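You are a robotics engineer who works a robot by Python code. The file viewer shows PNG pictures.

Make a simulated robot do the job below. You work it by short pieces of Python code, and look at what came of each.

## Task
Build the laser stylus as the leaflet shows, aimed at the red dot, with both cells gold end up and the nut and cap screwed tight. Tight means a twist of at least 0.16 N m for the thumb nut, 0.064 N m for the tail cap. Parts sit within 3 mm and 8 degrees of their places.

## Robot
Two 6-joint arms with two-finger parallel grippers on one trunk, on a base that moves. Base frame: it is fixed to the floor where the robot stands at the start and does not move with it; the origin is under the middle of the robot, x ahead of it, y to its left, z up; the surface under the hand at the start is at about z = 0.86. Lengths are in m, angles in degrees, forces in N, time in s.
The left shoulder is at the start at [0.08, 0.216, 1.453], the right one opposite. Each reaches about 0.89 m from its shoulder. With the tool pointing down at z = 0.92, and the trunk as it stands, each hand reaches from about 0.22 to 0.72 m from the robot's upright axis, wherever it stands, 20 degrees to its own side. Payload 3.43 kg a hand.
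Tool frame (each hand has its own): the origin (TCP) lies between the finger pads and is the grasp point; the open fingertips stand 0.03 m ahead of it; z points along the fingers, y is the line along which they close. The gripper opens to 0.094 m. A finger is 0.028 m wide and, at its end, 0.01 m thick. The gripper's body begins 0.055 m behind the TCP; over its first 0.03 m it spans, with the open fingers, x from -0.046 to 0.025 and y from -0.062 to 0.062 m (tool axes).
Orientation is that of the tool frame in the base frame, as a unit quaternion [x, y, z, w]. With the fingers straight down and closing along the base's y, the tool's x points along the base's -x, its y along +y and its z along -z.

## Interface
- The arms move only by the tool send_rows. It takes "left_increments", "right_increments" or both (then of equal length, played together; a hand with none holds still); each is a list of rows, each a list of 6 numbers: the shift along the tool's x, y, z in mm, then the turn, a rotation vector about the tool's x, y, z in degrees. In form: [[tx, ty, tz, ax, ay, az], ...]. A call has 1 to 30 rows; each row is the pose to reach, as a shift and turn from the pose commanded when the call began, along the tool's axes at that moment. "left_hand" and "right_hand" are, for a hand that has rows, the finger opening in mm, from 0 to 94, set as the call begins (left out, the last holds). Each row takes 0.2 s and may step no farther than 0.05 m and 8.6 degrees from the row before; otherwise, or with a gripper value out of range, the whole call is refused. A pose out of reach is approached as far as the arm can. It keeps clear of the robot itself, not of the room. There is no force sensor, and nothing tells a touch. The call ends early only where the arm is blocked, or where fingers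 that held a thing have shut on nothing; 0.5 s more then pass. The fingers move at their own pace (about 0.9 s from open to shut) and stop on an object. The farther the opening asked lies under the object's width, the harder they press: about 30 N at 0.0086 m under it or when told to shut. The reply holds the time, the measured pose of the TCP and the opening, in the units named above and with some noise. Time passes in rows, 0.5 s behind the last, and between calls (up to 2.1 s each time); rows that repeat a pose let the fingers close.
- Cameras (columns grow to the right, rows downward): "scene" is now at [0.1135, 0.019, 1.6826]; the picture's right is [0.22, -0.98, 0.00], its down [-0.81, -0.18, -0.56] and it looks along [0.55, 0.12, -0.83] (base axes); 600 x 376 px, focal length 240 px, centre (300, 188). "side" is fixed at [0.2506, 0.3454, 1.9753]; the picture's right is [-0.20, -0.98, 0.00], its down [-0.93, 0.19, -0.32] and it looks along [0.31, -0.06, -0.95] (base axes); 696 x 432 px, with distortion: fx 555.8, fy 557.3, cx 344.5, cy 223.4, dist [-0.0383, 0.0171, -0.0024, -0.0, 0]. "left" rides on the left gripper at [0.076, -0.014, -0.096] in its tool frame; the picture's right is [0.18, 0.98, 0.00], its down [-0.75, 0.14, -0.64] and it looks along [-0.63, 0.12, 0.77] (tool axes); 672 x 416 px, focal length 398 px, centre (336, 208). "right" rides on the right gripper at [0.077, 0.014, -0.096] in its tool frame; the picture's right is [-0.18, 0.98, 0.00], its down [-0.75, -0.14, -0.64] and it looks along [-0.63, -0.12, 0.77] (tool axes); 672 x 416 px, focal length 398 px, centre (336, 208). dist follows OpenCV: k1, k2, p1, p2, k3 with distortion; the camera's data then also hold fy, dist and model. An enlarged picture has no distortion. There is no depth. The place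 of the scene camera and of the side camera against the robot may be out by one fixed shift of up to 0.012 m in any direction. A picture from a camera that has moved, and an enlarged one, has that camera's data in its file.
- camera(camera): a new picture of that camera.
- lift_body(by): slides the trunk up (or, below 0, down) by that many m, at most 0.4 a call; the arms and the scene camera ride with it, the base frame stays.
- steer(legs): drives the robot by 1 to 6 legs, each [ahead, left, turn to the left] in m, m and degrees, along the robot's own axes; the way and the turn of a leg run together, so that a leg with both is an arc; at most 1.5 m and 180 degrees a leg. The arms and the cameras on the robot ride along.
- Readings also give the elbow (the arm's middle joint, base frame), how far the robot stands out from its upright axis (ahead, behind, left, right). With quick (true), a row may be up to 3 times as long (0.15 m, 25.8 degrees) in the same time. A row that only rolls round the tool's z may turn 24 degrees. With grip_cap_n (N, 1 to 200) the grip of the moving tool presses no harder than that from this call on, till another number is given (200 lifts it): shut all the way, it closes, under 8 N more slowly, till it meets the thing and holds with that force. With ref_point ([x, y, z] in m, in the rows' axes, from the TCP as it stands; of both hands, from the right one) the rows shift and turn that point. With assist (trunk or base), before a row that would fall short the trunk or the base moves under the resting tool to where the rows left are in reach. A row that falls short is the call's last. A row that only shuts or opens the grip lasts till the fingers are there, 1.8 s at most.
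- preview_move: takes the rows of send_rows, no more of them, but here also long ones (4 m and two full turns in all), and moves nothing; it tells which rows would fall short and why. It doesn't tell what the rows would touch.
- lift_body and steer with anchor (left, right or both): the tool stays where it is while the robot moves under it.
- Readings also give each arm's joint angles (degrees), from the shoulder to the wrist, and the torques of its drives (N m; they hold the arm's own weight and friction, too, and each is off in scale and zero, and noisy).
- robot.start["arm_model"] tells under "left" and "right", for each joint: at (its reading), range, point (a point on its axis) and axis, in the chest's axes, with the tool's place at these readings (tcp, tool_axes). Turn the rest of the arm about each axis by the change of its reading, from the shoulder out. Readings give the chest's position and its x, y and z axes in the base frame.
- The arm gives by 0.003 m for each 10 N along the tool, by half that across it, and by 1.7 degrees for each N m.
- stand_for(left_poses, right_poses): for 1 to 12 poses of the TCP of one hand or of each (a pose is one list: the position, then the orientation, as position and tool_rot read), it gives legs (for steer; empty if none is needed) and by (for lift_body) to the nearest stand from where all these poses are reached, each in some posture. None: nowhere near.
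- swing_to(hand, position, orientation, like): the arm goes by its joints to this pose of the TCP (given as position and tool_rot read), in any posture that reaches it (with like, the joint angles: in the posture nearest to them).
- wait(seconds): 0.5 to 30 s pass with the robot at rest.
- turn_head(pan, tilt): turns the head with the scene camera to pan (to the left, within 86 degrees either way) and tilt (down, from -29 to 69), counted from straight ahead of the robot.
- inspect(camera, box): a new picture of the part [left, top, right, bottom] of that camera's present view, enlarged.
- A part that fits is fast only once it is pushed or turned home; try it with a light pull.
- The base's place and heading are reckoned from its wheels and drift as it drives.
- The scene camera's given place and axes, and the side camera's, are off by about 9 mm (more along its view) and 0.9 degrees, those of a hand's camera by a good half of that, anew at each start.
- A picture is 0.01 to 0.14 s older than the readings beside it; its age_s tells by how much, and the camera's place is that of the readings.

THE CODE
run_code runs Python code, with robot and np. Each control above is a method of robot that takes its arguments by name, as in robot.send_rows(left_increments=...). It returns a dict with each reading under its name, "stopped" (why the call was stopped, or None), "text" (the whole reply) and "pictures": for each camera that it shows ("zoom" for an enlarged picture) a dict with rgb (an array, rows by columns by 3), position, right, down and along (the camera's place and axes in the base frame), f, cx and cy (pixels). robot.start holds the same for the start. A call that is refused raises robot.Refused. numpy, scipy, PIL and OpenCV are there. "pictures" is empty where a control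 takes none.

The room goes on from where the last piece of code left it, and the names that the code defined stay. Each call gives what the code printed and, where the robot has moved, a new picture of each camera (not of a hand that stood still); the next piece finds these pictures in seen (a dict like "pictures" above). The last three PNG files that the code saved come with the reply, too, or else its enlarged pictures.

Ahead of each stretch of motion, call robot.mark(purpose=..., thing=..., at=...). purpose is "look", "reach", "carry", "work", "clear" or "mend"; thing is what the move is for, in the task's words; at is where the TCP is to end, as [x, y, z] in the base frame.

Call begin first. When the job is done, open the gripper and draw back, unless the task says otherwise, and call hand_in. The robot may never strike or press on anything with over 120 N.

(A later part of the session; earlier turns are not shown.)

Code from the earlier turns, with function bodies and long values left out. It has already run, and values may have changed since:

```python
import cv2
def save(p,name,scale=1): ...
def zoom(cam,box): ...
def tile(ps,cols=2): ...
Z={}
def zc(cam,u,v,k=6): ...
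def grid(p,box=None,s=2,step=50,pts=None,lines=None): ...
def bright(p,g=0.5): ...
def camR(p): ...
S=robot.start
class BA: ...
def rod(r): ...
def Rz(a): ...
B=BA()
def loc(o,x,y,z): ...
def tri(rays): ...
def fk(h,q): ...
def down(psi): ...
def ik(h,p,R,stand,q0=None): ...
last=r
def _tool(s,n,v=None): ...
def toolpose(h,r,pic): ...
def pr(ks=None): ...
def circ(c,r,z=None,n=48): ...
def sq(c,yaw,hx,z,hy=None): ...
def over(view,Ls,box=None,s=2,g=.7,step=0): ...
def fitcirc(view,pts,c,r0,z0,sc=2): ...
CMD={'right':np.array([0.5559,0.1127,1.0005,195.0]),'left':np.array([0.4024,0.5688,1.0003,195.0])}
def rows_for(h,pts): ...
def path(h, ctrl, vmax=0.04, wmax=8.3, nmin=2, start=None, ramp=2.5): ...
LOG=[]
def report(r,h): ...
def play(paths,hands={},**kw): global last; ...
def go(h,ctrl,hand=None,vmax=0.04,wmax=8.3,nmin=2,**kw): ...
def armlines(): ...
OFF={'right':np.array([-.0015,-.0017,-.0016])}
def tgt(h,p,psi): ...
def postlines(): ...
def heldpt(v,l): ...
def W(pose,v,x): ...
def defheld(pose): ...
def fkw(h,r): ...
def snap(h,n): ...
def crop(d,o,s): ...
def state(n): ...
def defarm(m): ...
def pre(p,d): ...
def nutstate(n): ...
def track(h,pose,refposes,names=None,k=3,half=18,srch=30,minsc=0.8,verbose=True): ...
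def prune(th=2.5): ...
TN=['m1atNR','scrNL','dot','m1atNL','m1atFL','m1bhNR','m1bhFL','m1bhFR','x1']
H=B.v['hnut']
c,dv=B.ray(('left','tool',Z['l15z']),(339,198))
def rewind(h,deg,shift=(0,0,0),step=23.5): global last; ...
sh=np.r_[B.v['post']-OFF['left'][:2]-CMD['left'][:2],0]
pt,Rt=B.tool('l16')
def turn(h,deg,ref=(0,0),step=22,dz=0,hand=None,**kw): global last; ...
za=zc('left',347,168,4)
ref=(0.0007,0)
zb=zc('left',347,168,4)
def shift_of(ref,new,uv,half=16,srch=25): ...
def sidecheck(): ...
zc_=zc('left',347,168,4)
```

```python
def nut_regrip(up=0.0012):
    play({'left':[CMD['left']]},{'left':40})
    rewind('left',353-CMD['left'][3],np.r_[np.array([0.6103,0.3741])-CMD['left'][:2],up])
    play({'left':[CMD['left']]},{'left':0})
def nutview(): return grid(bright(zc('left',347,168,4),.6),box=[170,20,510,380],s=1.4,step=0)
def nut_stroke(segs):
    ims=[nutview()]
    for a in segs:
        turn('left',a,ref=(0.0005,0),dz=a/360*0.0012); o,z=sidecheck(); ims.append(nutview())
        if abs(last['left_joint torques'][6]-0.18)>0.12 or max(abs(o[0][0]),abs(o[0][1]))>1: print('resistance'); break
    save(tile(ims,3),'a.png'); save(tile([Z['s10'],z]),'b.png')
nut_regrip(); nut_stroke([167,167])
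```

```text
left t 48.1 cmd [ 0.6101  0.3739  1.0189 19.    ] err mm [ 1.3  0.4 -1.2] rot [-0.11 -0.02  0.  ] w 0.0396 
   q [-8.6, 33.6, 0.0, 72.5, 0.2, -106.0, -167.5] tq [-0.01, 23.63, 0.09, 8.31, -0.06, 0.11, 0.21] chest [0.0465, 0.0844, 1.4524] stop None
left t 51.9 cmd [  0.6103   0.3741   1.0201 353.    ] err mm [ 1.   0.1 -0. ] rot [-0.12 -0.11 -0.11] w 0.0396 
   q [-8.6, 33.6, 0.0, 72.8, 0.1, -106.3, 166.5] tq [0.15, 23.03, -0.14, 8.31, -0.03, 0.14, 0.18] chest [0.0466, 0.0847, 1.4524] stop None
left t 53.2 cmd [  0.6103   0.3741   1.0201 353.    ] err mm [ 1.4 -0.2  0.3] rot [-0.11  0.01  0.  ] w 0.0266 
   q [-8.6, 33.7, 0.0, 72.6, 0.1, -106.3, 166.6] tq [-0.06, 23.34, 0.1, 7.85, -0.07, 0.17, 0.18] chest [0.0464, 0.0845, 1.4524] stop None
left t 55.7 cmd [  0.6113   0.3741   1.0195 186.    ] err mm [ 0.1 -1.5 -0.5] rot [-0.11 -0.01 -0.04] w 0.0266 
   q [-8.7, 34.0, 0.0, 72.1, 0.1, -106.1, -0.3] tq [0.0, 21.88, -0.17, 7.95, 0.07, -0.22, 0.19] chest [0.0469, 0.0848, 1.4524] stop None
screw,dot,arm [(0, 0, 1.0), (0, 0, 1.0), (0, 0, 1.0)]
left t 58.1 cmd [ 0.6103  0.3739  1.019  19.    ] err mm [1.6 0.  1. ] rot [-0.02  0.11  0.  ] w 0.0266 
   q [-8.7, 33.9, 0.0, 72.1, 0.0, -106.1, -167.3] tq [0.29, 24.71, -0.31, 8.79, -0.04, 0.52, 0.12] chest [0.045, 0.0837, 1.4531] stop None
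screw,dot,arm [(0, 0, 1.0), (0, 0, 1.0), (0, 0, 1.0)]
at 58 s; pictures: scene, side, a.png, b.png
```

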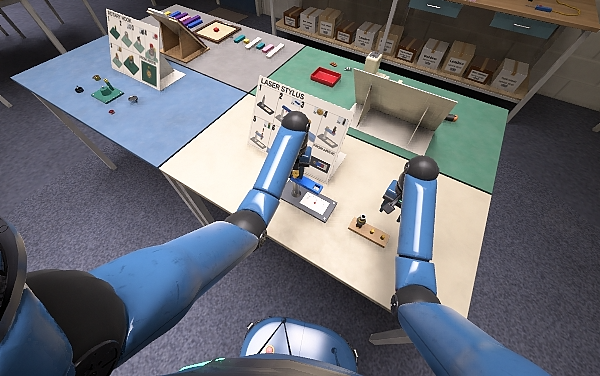

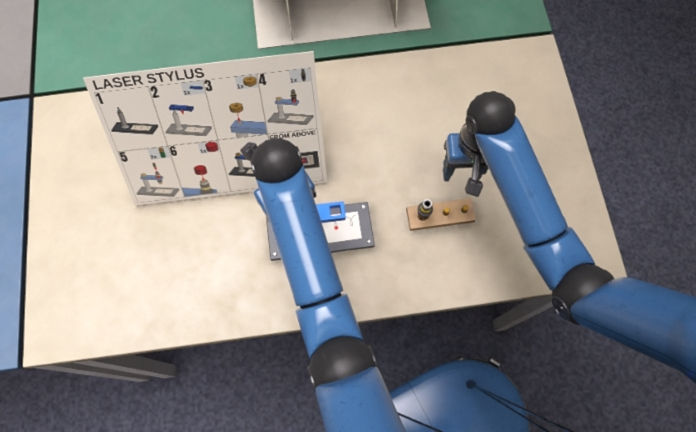

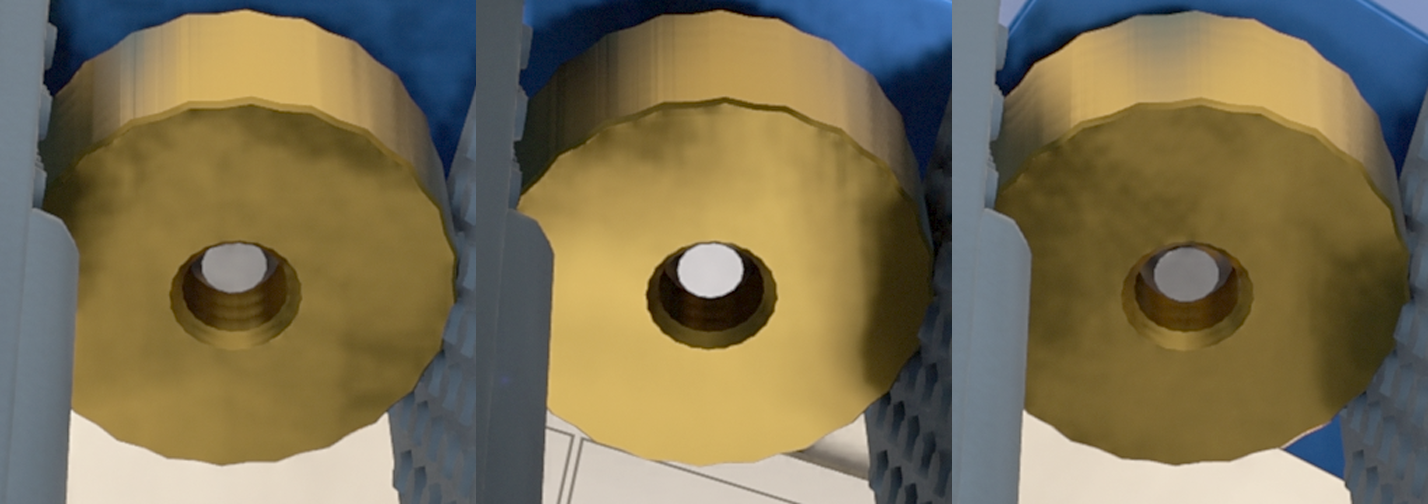

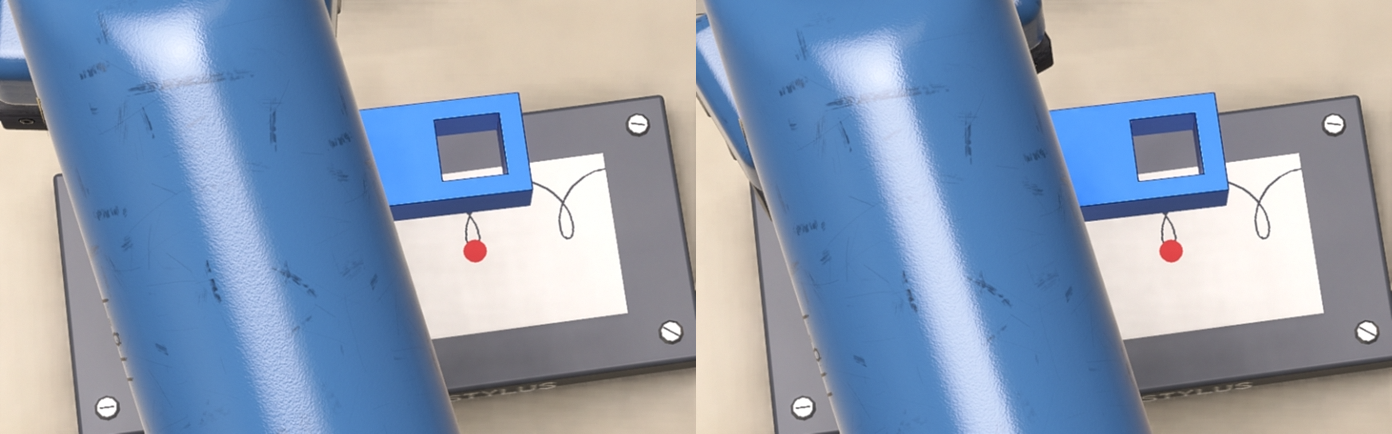

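```python
nut_regrip(0.0008); nut_stroke([112,111,111])
```

```text
left t 59.4 cmd [ 0.6103  0.3739  1.019  19.    ] err mm [ 2.  -0.6 -1.4] rot [-0.15  0.21 -0.13] w 0.0397 
   q [-8.7, 33.8, 0.0, 72.1, 0.0, -106.1, -167.3] tq [-0.33, 22.9, -0.11, 8.77, -0.04, 0.03, 0.21] chest [0.0459, 0.0852, 1.4511] stop None
left t 63.1 cmd [  0.6103   0.3741   1.0198 353.    ] err mm [ 2.   0.6 -1. ] rot [-0.11  0.12  0.23] w 0.0397 
   q [-8.8, 33.8, 0.0, 72.4, 0.0, -106.3, 166.9] tq [-0.22, 23.57, -0.24, 8.05, -0.01, 0.0, 0.16] chest [0.0457, 0.0852, 1.4511] stop None
left t 64.2 cmd [  0.6103   0.3741   1.0198 353.    ] err mm [ 0.7 -0.4 -1.2] rot [0.01 0.11 0.23] w 0.0272 
   q [-8.8, 33.7, 0.0, 72.4, -0.1, -106.3, 167.0] tq [-0.27, 22.67, 0.04, 8.74, 0.31, -0.12, 0.17] chest [0.0462, 0.0856, 1.4511] stop None
left t 66.0 cmd [  0.611    0.3745   1.0194 241.    ] err mm [ 0.5  0.5 -0.8] rot [ 0.27 -0.24  0.08] w 0.0272 
   q [-8.7, 33.6, 0.0, 72.5, -0.2, -106.0, 54.8] tq [-0.16, 22.74, -0.09, 9.47, 0.41, -0.46, 0.14] chest [0.0472, 0.0845, 1.453] stop None
screw,dot,arm [(0, 0, 1.0), (0, 0, 1.0), (0, 0, 1.0)]
left t 67.7 cmd [  0.6111   0.3737   1.019  130.    ] err mm [ 0.9 -0.5 -1.4] rot [-0.05 -0.1  -0.16] w 0.0271 
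   q [-8.7, 33.6, 0.0, 72.6, 0.1, -106.0, -56.4] tq [0.14, 22.82, 0.11, 8.5, 0.06, -0.58, 0.17] chest [0.0473, 0.0855, 1.4517] stop None
screw,dot,arm [(0, 0, 1.0), (0, 0, 1.0), (1, 1, 0.98)]
left t 69.6 cmd [ 0.6103  0.3739  1.0187 19.    ] err mm [ 1.2  0.3 -1.5] rot [-0.06  0.34  0.  ] w 0.0271 
   q [-8.7, 33.8, 0.0, 72.0, 0.0, -106.1, -167.3] tq [0.34, 25.34, -0.33, 9.46, -0.21, 0.23, 0.23] chest [0.0461, 0.0849, 1.4517] stop None
screw,dot,arm [(0, 0, 1.0), (0, 0, 1.0), (1, 2, 0.97)]
at 70 s; pictures: scene, side, a.png, b.png
```

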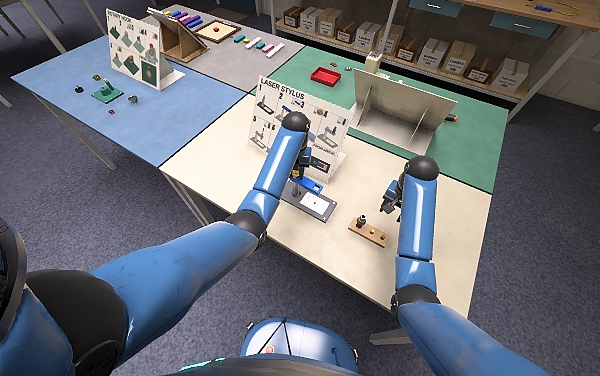

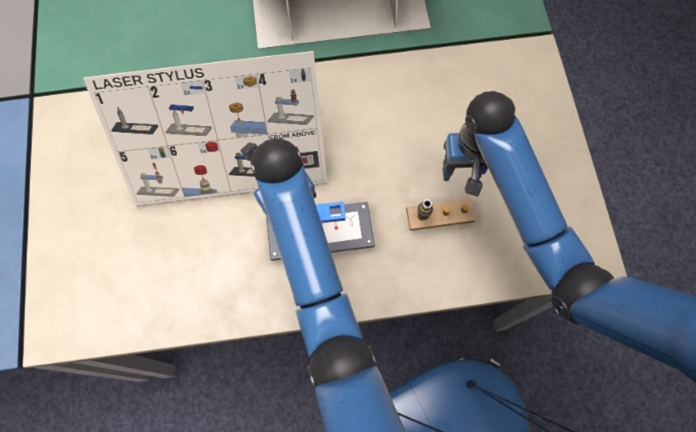

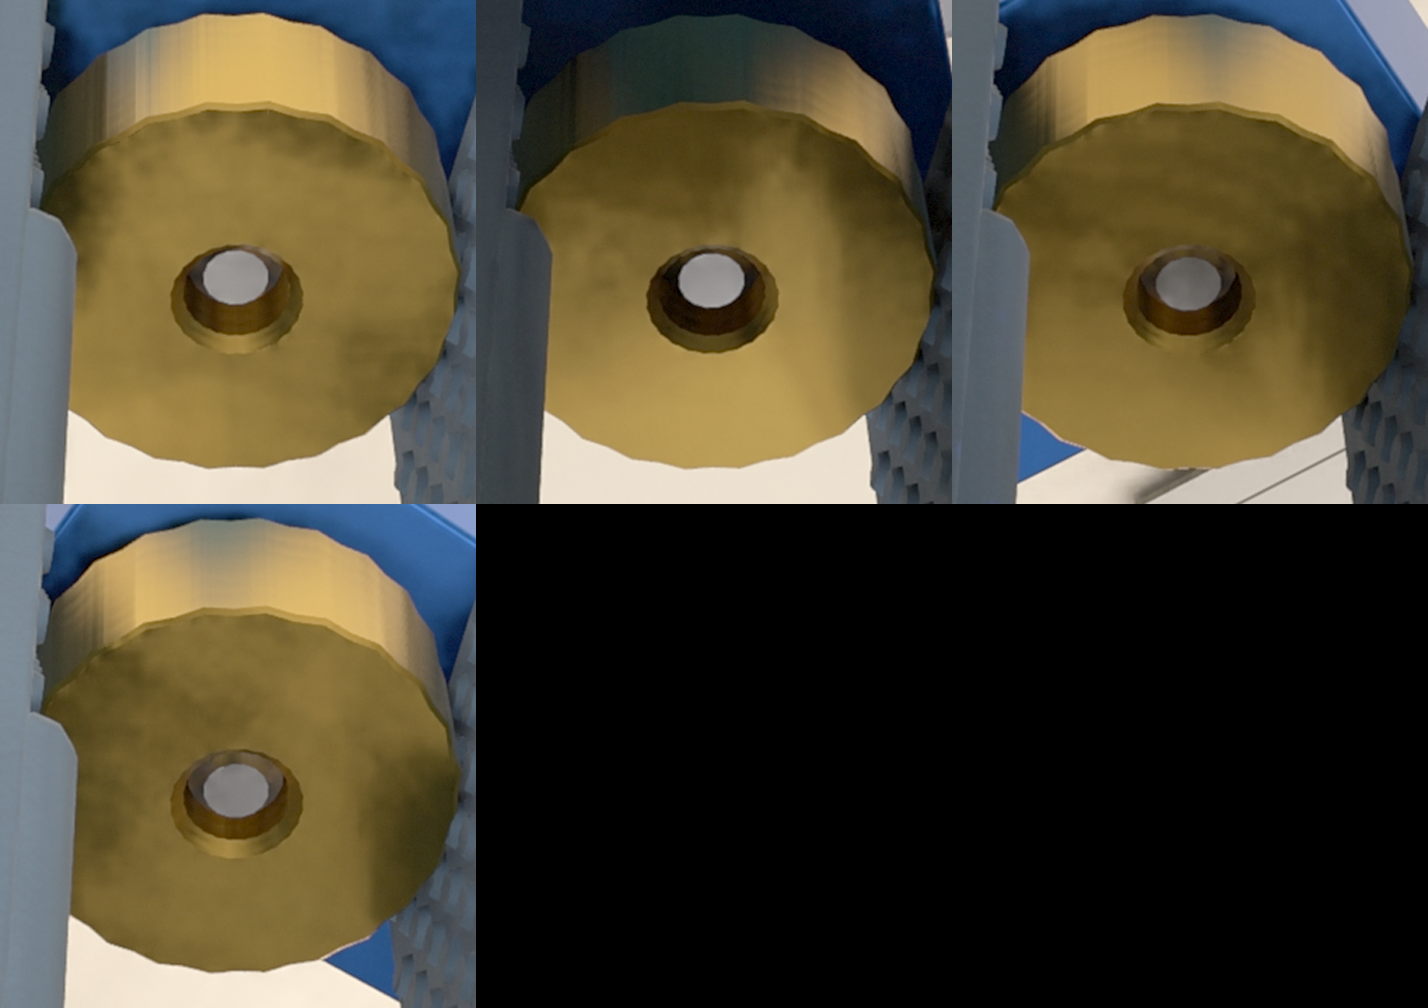

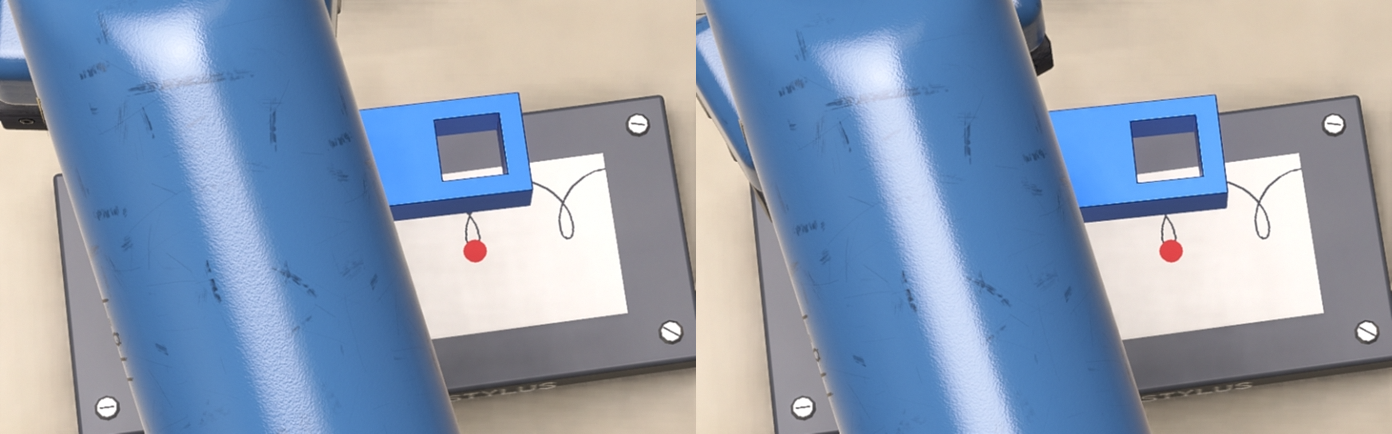

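```python
def track2(cam,pose,refs,ren,k=3,half=14,srch=30,minsc=0.75,sig=1.0):
    # ren: {old point name: new point name}
    got={}
    for view,n0,uv,sg in list(B.obs)[::-1]:
        if view[0]!=cam or view[1] not in refs or n0 not in ren or ren[n0] in got: continue
        n=ren[n0]; X0=B.X(n0); X=B.X(n); full=S['pictures'][cam]; q=B.proj((cam,pose,full),X)
        if not(6<q[0]<2*full['cx']-6 and 6<q[1]<2*full['cy']-6): continue
        pic=zc(cam,q[0],q[1],k); nv=(cam,pose,pic); q=B.proj(nv,X)
        E=np.array([[0,0,0],[.002,0,0],[0,.002,0]]); a=B.proj(view,X0+E); a+=uv-a[0]; b=B.proj(nv,X+E); b=b-b[0]+half+.5
        M=cv2.getAffineTransform((a-.5).astype(np.float32),(b-.5).astype(np.float32))
        T_=cv2.warpAffine(np.ascontiguousarray(view[2]['rgb']),M,(2*half+1,2*half+1),flags=cv2.INTER_CUBIC,borderMode=cv2.BORDER_REPLICATE)
        m=half+srch; I=cv2.getRectSubPix(np.ascontiguousarray(pic['rgb']),(2*m+1,2*m+1),(float(q[0]-.5),float(q[1]-.5)))
        R=cv2.matchTemplate(I,T_,cv2.TM_CCOEFF_NORMED).astype(float); _,sc,_,(x,y)=cv2.minMaxLoc(R)
        if sc<minsc or not(0<x<2*srch and 0<y<2*srch): continue
        sx=.5*(R[y,x-1]-R[y,x+1])/(R[y,x-1]-2*sc+R[y,x+1]); sy=.5*(R[y-1,x]-R[y+1,x])/(R[y-1,x]-2*sc+R[y+1,x])
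        dd=np.array([x+sx-srch,y+sy-srch]); got[n]=(round(sc,2),dd.round(1).tolist()); B.obs.append((nv,n,q+dd,sig))
    print(cam,got)
def snapc(n):
    pc=robot.camera(camera='scene')['pictures']['scene']; B.addpose(n,pc['position'],camR(pc))
AK=['atNL','atFL','bhNR','bhNL','bhFL','bhFR']; BK=['papFL','papFR','papNR','papNL','dot','scrFR','scrNL','x1']
def armcheck(m,cn,ln=None):
    defarm(m); snapc(cn); ren={'m1'+k:m+k for k in AK}
    track2('side',None,[None],ren,k=6,half=8,srch=25,sig=.7)
    track2('scene',cn,['c10'],{**ren,**{k:k for k in BK}},k=6,half=7,srch=14,sig=.7)
    if ln: snap('left',ln); track2('left',ln,['l10'],{**ren,**{k:k for k in BK}},half=10,srch=45,sig=1.5)
    B.solve(); prune(); print('arm rot',np.degrees(B.v[m][3:]),'pos',B.v[m][:3],'big hole - dot',(B.X(m+'big')-B.X('dot'))*1000)
armcheck('m2','c17','l17')
def alines(m): return [np.array([B.X(m+p+k) for k in ['FL','FR','NR','NL','FL']]) for p in ['at','bh']]
save(over(('left','l17',zoom('left',[280,60,600,280])),alines('m2')),'a.png')
```

```text
side {'m2bhFR': (0.96, [0.1, 6.4]), 'm2bhFL': (0.85, [2.2, 7.3]), 'm2bhNL': (0.98, [2.4, 8.2]), 'm2bhNR': (0.98, [1.8, 6.6]), 'm2atFL': (0.9, [0.8, 5.8]), 'm2atNL': (0.98, [3.3, 7.6])}
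scene {'scrFR': (0.87, [-0.3, -0.3]), 'dot': (0.91, [-0.6, -0.1]), 'papNL': (0.94, [-0.0, -0.5]), 'papNR': (0.95, [-0.4, 0.1]), 'papFR': (0.98, [-0.1, -0.1]), 'papFL': (0.97, [0.1, -0.2]), 'm2bhFR': (0.94, [-1.2, 3.2]), 'm2bhFL': (0.95, [-2.1, 4.0]), 'm2bhNL': (0.91, [-1.5, 4.9]), 'm2bhNR': (0.95, [-1.1, 3.8]), 'm2atFL': (0.95, [-2.1, 4.0]), 'm2atNL': (0.96, [-1.1, 5.2])}
left cam [0.6125 0.3737 1.0177] [-161.02   -0.17   -0.01] read [0.6115 0.3742 1.0172] [-161.     -0.34   -0.06]
left {'x1': (0.98, [-0.8, -4.2]), 'm2bhFL': (0.85, [-14.5, -8.4]), 'm2bhNL': (0.93, [-13.8, -6.9]), 'm2bhNR': (0.77, [-11.0, -6.1]), 'm2atFL': (1.0, [-15.4, -10.1]), 'm2atNL': (0.95, [-17.8, -6.5]), 'dot': (0.76, [-1.1, -3.1]), 'scrNL': (0.96, [-1.7, -4.1])}
cost 111.67522678086802 n 903 267
  side None m2atFL [0.0537 1.9534]
cost 106.6155121677622 n 901 267
arm rot [ 1.1572  0.0699 -1.0632] pos [0.6118 0.3732 0.9683] big hole - dot [ -1.6061  -0.2012 110.9437]
at 70 s; pictures: a.png
```

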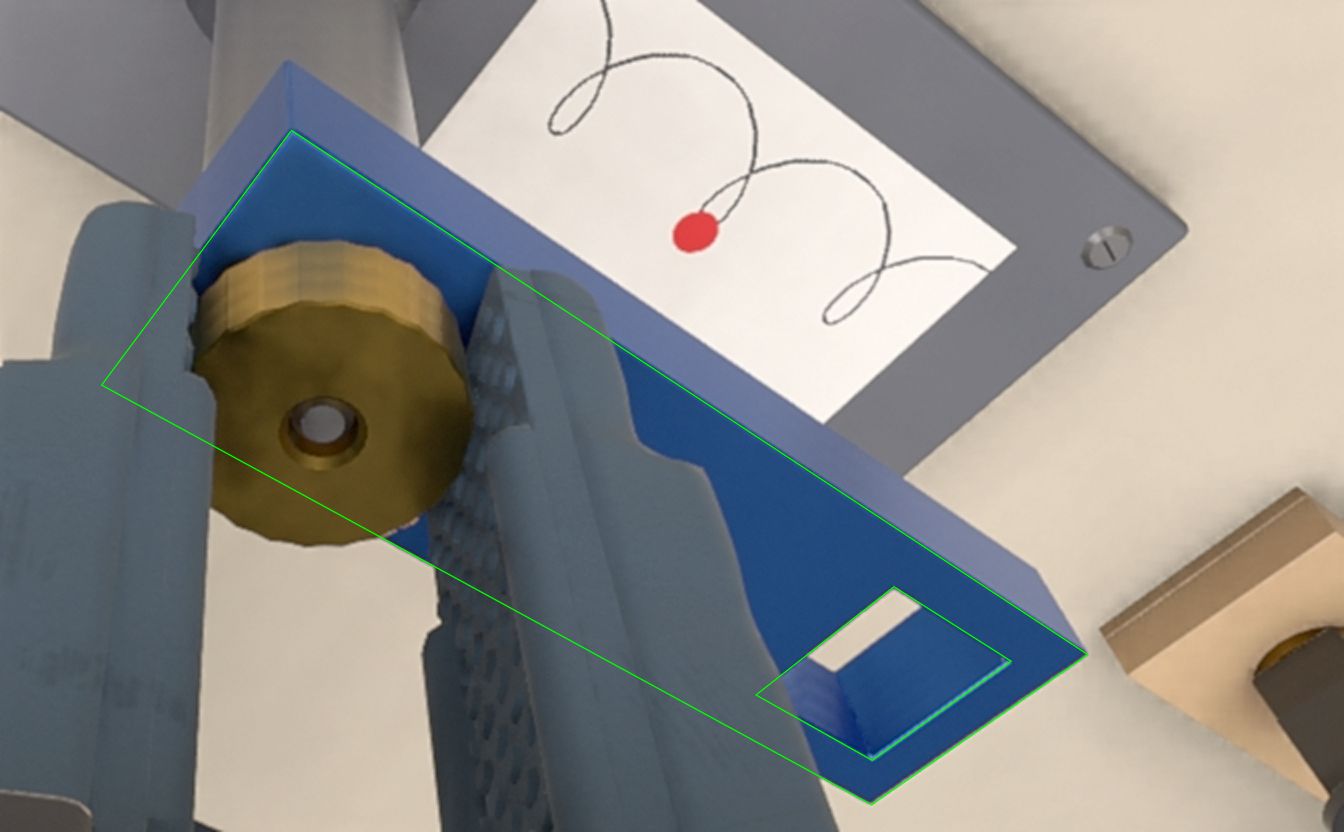

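```python
nut_regrip(0.0008); nut_stroke([90])
armcheck('m3','c18')
```

```text
left t 70.8 cmd [ 0.6103  0.3739  1.0187 19.    ] err mm [ 0.3 -1.2 -0.3] rot [ 0.11  0.02 -0.11] w 0.0404 
   q [-8.8, 33.6, 0.0, 72.4, -0.1, -106.0, -167.3] tq [0.07, 22.48, 0.16, 8.48, -0.09, 0.01, 0.15] chest [0.0462, 0.085, 1.4517] stop None
left t 74.4 cmd [  0.6103   0.3741   1.0195 353.    ] err mm [ 0.7 -0.5 -0.8] rot [0.01 0.11 0.23] w 0.0404 
   q [-8.7, 33.8, 0.0, 72.2, 0.0, -106.3, 166.8] tq [0.01, 24.17, 0.06, 8.76, -0.12, 0.01, 0.18] chest [0.0461, 0.085, 1.4517] stop None
left t 75.6 cmd [  0.6103   0.3741   1.0195 353.    ] err mm [ 0.8 -0.1 -0.6] rot [0.01 0.11 0.23] w 0.0274 
   q [-8.7, 33.8, 0.0, 72.3, 0.0, -106.3, 166.8] tq [-0.35, 21.29, 0.31, 7.74, 0.31, -0.25, 0.15] chest [0.0463, 0.0852, 1.4517] stop None
left t 77.2 cmd [  0.6109   0.3745   1.0192 263.    ] err mm [1.1 0.3 0.6] rot [ 0.08 -0.09  0.03] w 0.0274 
   q [-8.6, 33.7, 0.0, 72.6, 0.0, -106.1, 76.8] tq [-0.54, 20.9, -0.26, 7.29, 0.57, -0.2, 0.1] chest [0.0466, 0.0851, 1.4517] stop None
screw,dot,arm [(0, 0, 1.0), (0, 0, 1.0), (1, 1, 0.97)]
side {'m3bhFR': (0.96, [-0.4, 6.2]), 'm3bhFL': (0.78, [2.5, 6.7]), 'm3bhNL': (0.98, [2.1, 7.7]), 'm3bhNR': (0.98, [1.3, 6.2]), 'm3atFL': (0.92, [0.0, 5.3]), 'm3atNL': (0.99, [2.9, 7.0])}
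scene {'scrFR': (0.9, [-0.2, -0.3]), 'dot': (0.94, [-0.4, -0.2]), 'papNL': (0.96, [0.0, -0.3]), 'papNR': (0.95, [-0.4, 0.2]), 'papFR': (0.96, [-0.1, -0.2]), 'papFL': (0.97, [-0.0, -0.1]), 'm3bhFR': (0.91, [-1.3, 2.6]), 'm3bhFL': (0.94, [-2.2, 3.1]), 'm3bhNL': (0.97, [-1.9, 4.0]), 'm3bhNR': (0.94, [-1.5, 3.1]), 'm3atFL': (0.92, [-2.4, 3.2]), 'm3atNL': (0.95, [-1.1, 4.4])}
cost 117.56694084417536 n 949 279
  side None m3bhFL [-1.6573 -0.0823]
  side None m3atFL [0.4965 1.4683]
arm rot [ 0.3012  1.3437 -1.0242] pos [0.6113 0.3732 0.968 ] big hole - dot [ -1.7162  -0.0719 112.0655]
at 77 s; pictures: scene, left, side, a.png, b.png
```

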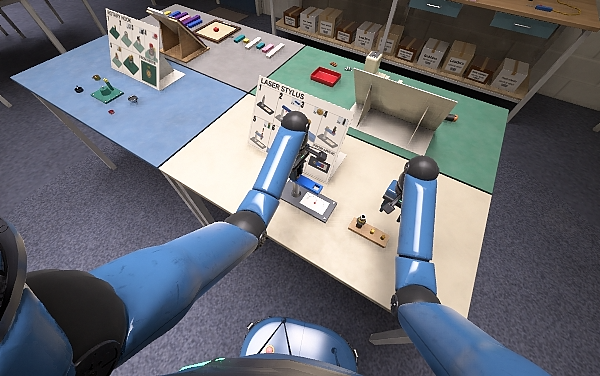

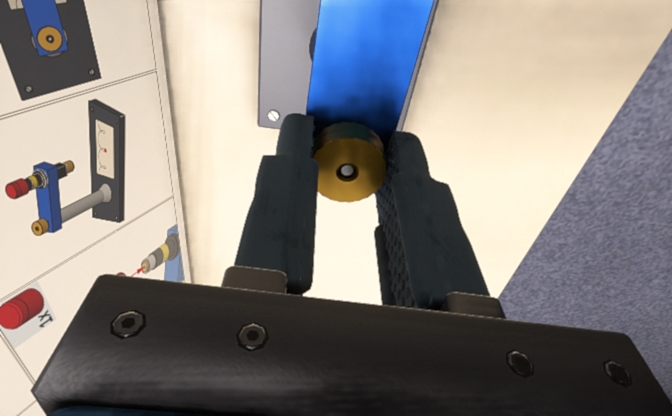

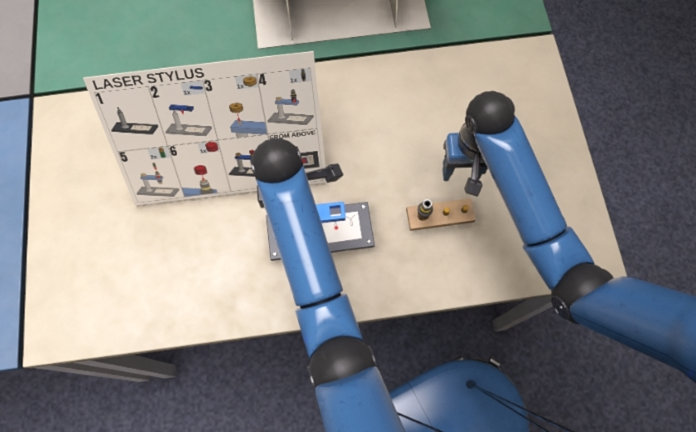

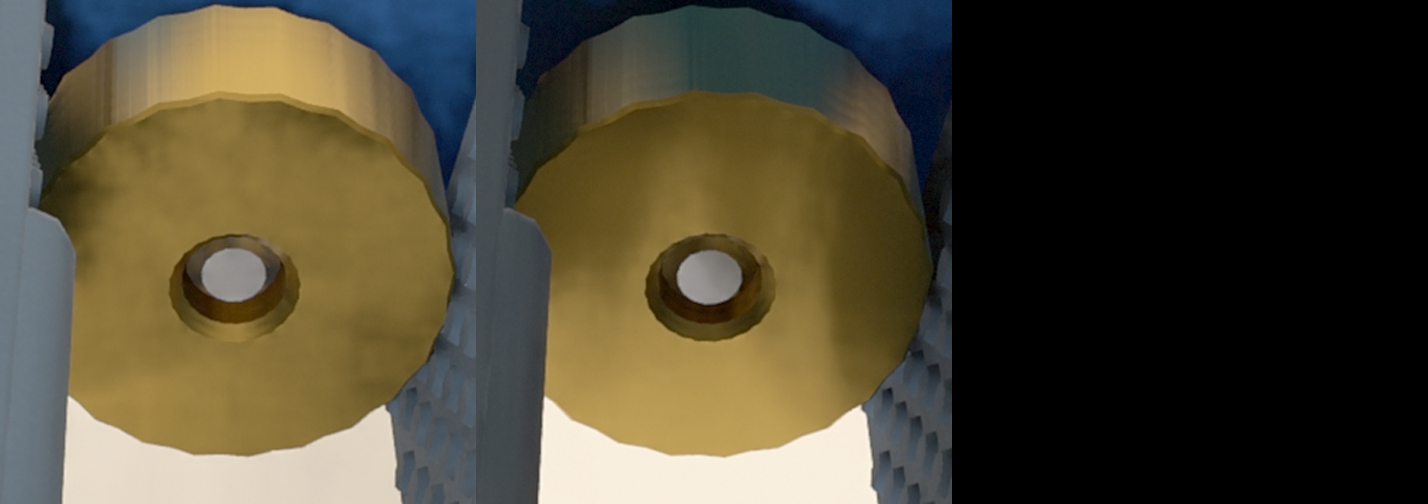

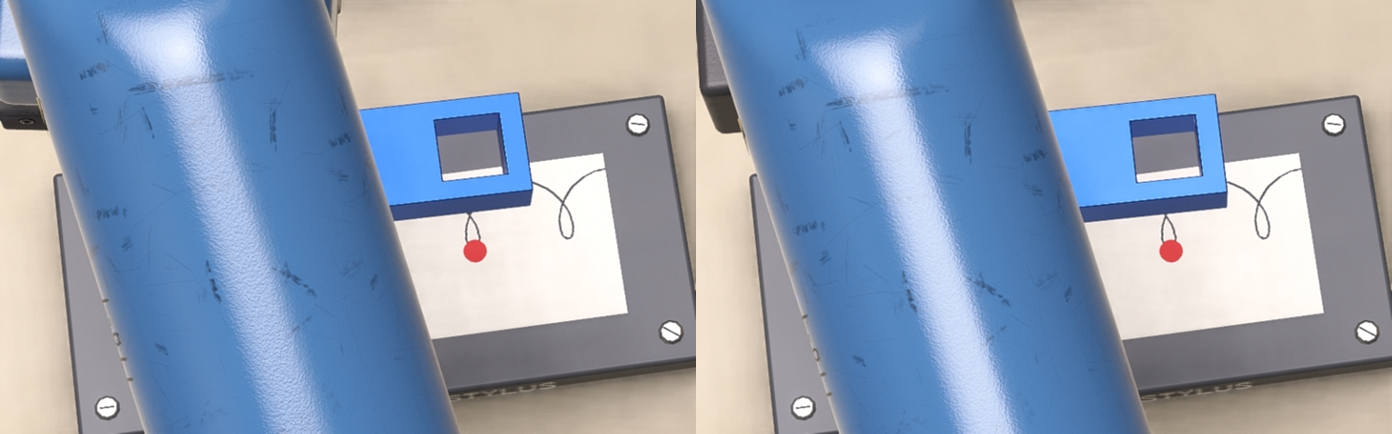

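```python
nut_stroke([60,60,60,60])
```

```text
left t 78.5 cmd [  0.6113   0.3742   1.019  203.    ] err mm [-0.3 -1.3 -1.3] rot [-0.02  0.11 -0.04] w 0.0267 
   q [-8.7, 33.9, 0.0, 72.0, 0.0, -106.0, 16.7] tq [-0.11, 22.94, 0.1, 7.89, 0.03, 0.07, 0.13] chest [0.046, 0.085, 1.4517] stop None
screw,dot,arm [(0, 0, 1.0), (0, 0, 1.0), (0, 1, 0.97)]
left t 79.9 cmd [  0.6112   0.3737   1.0188 143.    ] err mm [-0.1 -0.6 -1.5] rot [0.14 0.07 0.17] w 0.0274 
   q [-8.8, 33.7, 0.0, 72.3, -0.2, -106.1, -43.0] tq [-0.33, 22.75, 0.05, 8.29, 0.25, -0.12, 0.08] chest [0.0455, 0.0852, 1.4526] stop None
screw,dot,arm [(0, 0, 1.0), (0, 0, 1.0), (0, 1, 0.97)]
left t 81.3 cmd [ 0.6107  0.3735  1.0186 83.    ] err mm [ 0.6 -1.   0.6] rot [ 0.14 -0.33  0.03] w 0.0275 
   q [-8.8, 33.4, 0.0, 73.0, -0.1, -106.0, -103.2] tq [0.26, 20.5, 0.15, 7.42, 0.08, -0.64, 0.12] chest [0.0456, 0.0848, 1.4526] stop None
screw,dot,arm [(0, 0, 1.0), (0, 0, 1.0), (0, 1, 0.97)]
left t 83.1 cmd [ 0.6103  0.3738  1.0184 23.    ] err mm [ 0.1 -0.6 -0.5] rot [-0.16  0.2   0.18] w 0.0269 
   q [-8.7, 33.6, 0.0, 72.5, 0.1, -106.2, -163.1] tq [0.81, 25.9, 0.11, 9.43, -0.19, 0.72, 0.11] chest [0.0454, 0.0846, 1.4523] stop None
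screw,dot,arm [(0, 0, 1.0), (0, 0, 1.0), (0, 1, 0.97)]
at 83 s; pictures: scene, left, side, a.png, b.png
```

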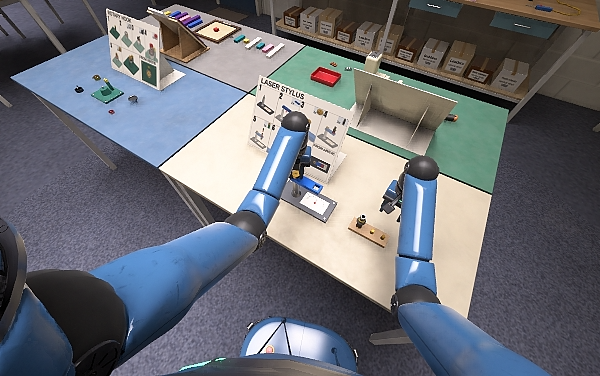

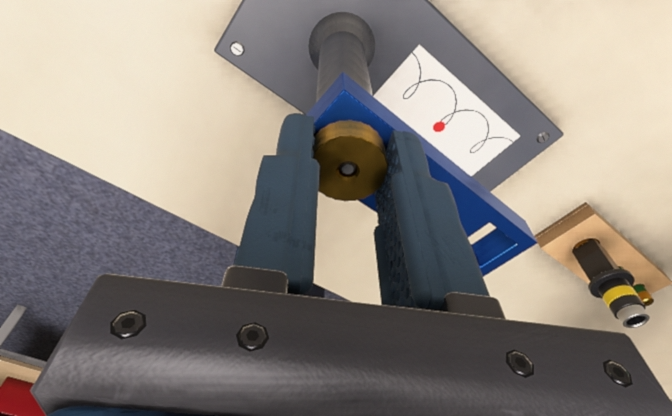

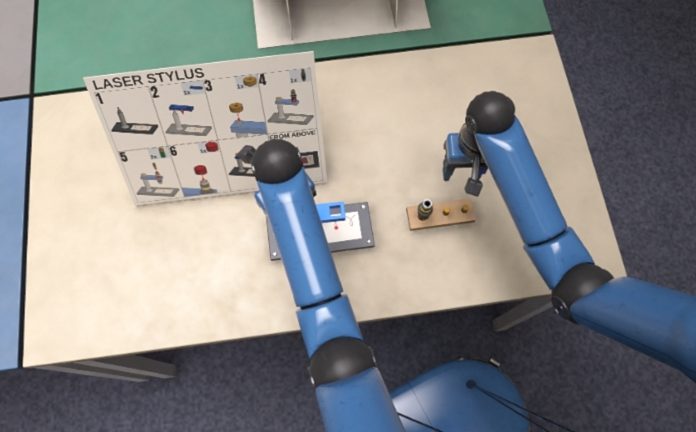

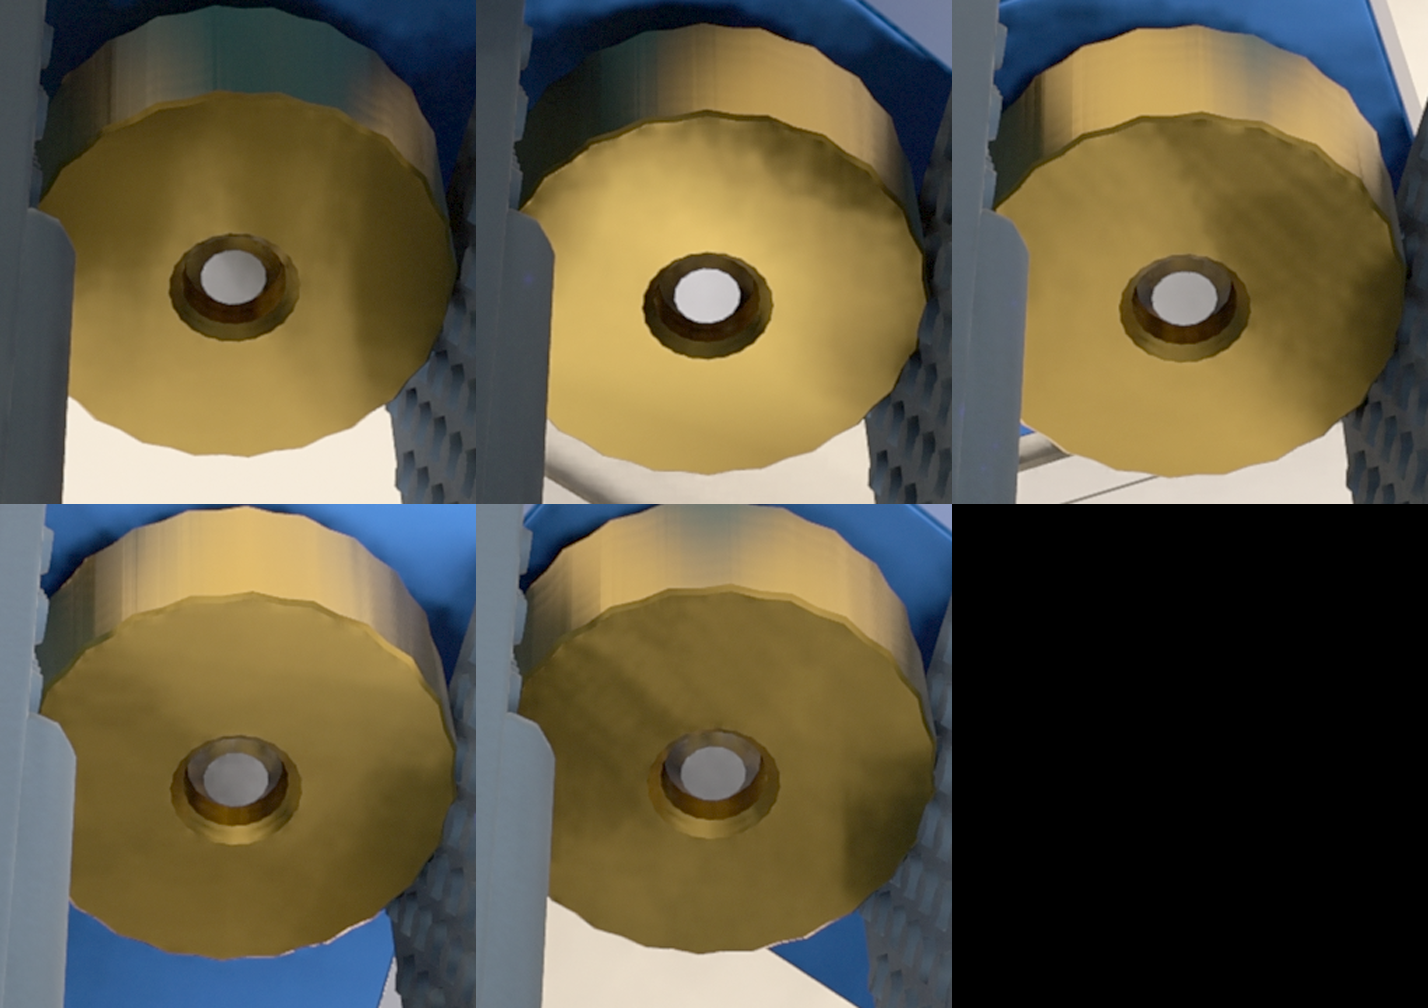

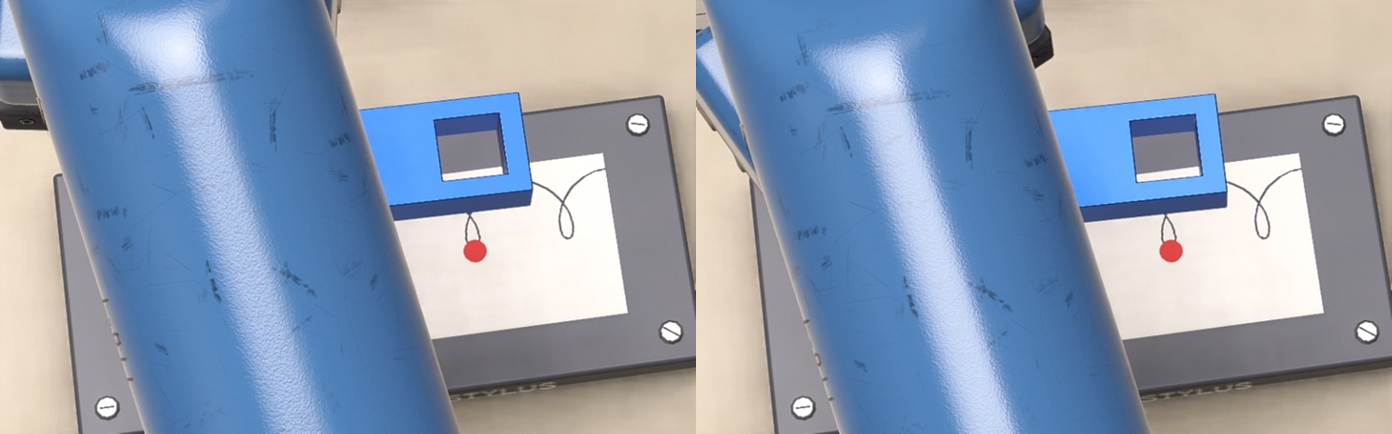

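```python
turn('left',2.0,step=0.5)
v1=nutview()
```

```text
left t 85.0 cmd [ 0.6103  0.3738  1.0184 21.    ] err mm [ 0.5 -0.4 -0.4] rot [0.09 0.13 0.09] w 0.0267 
   q [-8.8, 33.7, 0.0, 72.3, -0.1, -106.1, -165.2] tq [-0.31, 25.94, -0.04, 10.02, 0.21, 0.72, 0.13] chest [0.045, 0.0848, 1.4523] stop None
at 85 s; pictures: scene, side, 296_zoom.png
```

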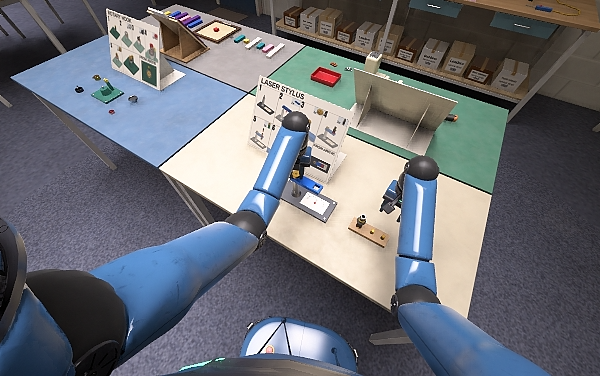

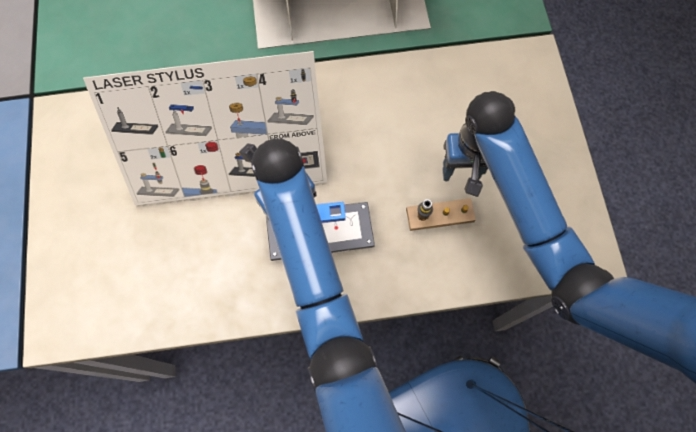

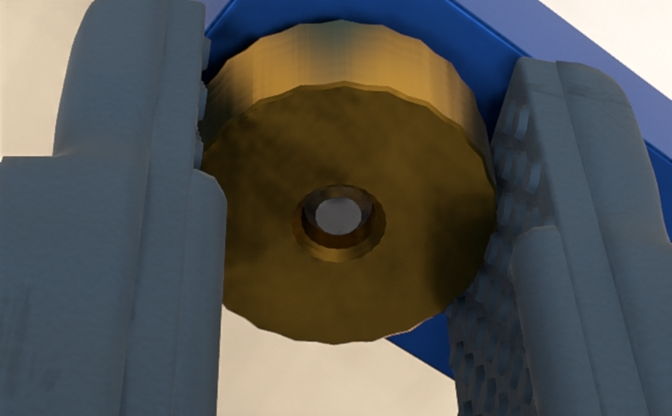

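```python
play({'left':[CMD['left']]},{'left':0},grip_cap_n=200)
v2=nutview()
turn('left',5.0,step=2)
v3=nutview(); sidecheck(); save(tile([v1,v2,v3],3),'a.png')
```

```text
left t 85.3 cmd [ 0.6103  0.3738  1.0184 21.    ] err mm [ 0.5 -0.4 -0.4] rot [0.07 0.25 0.09] w 0.0269 
   q [-8.8, 33.8, 0.0, 72.2, 0.0, -106.1, -165.2] tq [0.85, 26.74, 0.02, 9.04, -0.26, 0.51, 0.12] chest [0.0449, 0.0848, 1.4523] stop None
left t 86.4 cmd [ 0.6103  0.3738  1.0184 16.    ] err mm [ 2.  -0.2 -0.4] rot [0.23 0.03 0.8 ] w 0.0265 
   q [-8.9, 33.8, 0.0, 72.1, -0.2, -106.0, -169.5] tq [-0.42, 24.22, 0.23, 8.27, 0.58, 0.39, 0.01] chest [0.0462, 0.0859, 1.4509] stop None
screw,dot,arm [(0, 0, 1.0), (0, 0, 1.0), (0, 1, 0.97)]
at 86 s; pictures: scene, left, side, a.png
```

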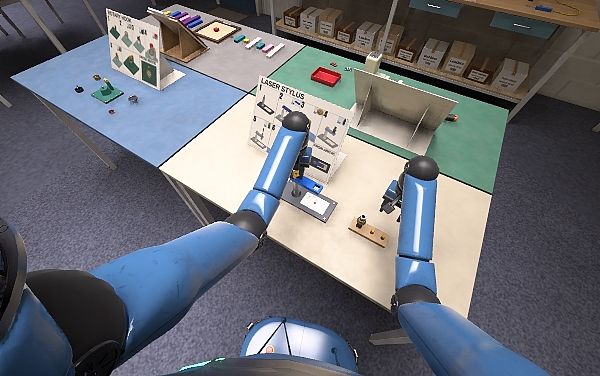

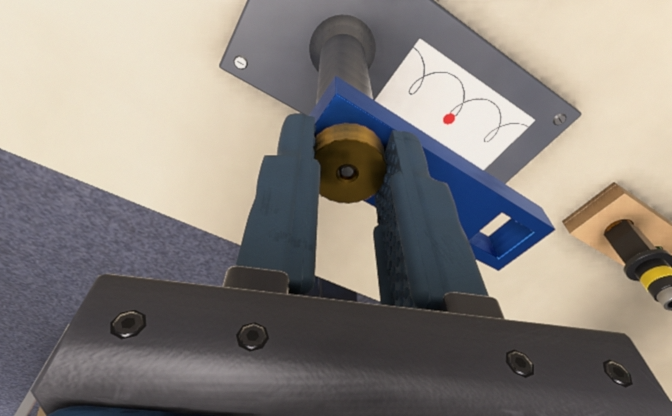

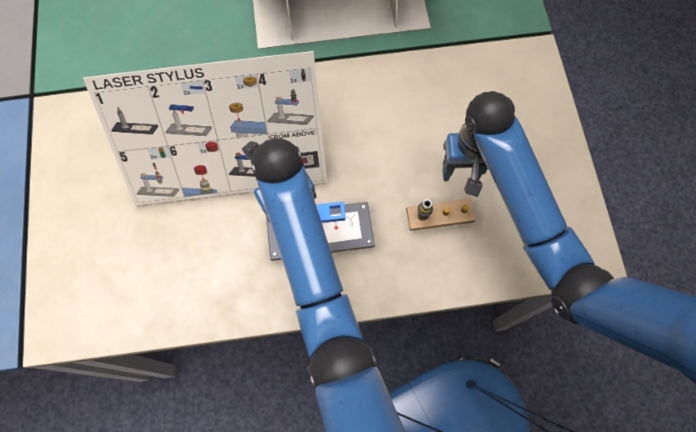

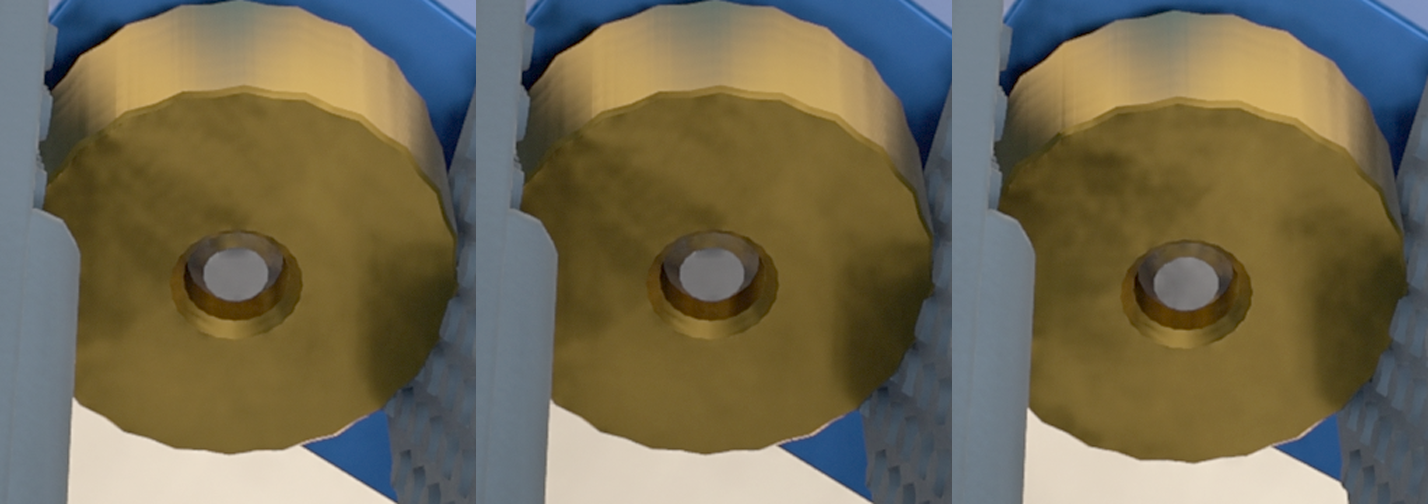

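```python
last=robot.wait(seconds=0.5); report(last,'left')
from scipy.ndimage import map_coordinates, gaussian_filter
def knurl(im,s=1.4,o=(170,20),cen=None,N=None):
    # far rim of the nut against the light table, back-projected in the tool frame
    pic=dict(f=Z['l9a']['f'],cx=za['cx'],cy=za['cy']); vw=('left','tool',pic); zt=0.0185
    C=B.atz(vw,(o[0]+cen[0]/s,o[1]+cen[1]/s),zt); g=gaussian_filter(im[...,2].astype(float),1)
    A=np.radians(np.arange(135,225,0.5)); rr=np.arange(.0128,.0148,.00002); out=[]
    for a in A:
        q=(B.proj(vw,C+np.c_[rr*np.cos(a),rr*np.sin(a),0*rr])-o)*s-.5; v=np.gradient(map_coordinates(g,[q[:,1],q[:,0]],order=3)); out.append(rr[np.argmax(v)])
    out=np.array(out); out-=np.polyval(np.polyfit(A,out,3),A)
    sp={n:np.mean(out*np.exp(-1j*n*(A-np.pi))) for n in range(14,30)}; n=N or max(sp,key=lambda k:abs(sp[k]))
    return n,round(abs(sp[n])*2000,3),round(-np.degrees(np.angle(sp[n]))/n,2)
print(knurl(v1,cen=(236,284)),knurl(v2,cen=(236,284)),knurl(v3,cen=(234,294)))
```

```text
left t 86.9 cmd [ 0.6103  0.3738  1.0184 16.    ] err mm [ 2.  -0.3 -0.4] rot [0.11 0.02 0.68] w 0.0266 
   q [-8.9, 33.8, 0.0, 72.1, -0.2, -106.0, -169.5] tq [-1.13, 23.83, 0.16, 8.43, 0.49, 0.39, 0.0] chest [0.046, 0.0857, 1.4509] stop None
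(24, np.float64(0.139), np.float64(5.22)) (24, np.float64(0.134), np.float64(4.83)) (23, np.float64(0.125), np.float64(1.21))
at 87 s; pictures: scene, side
```

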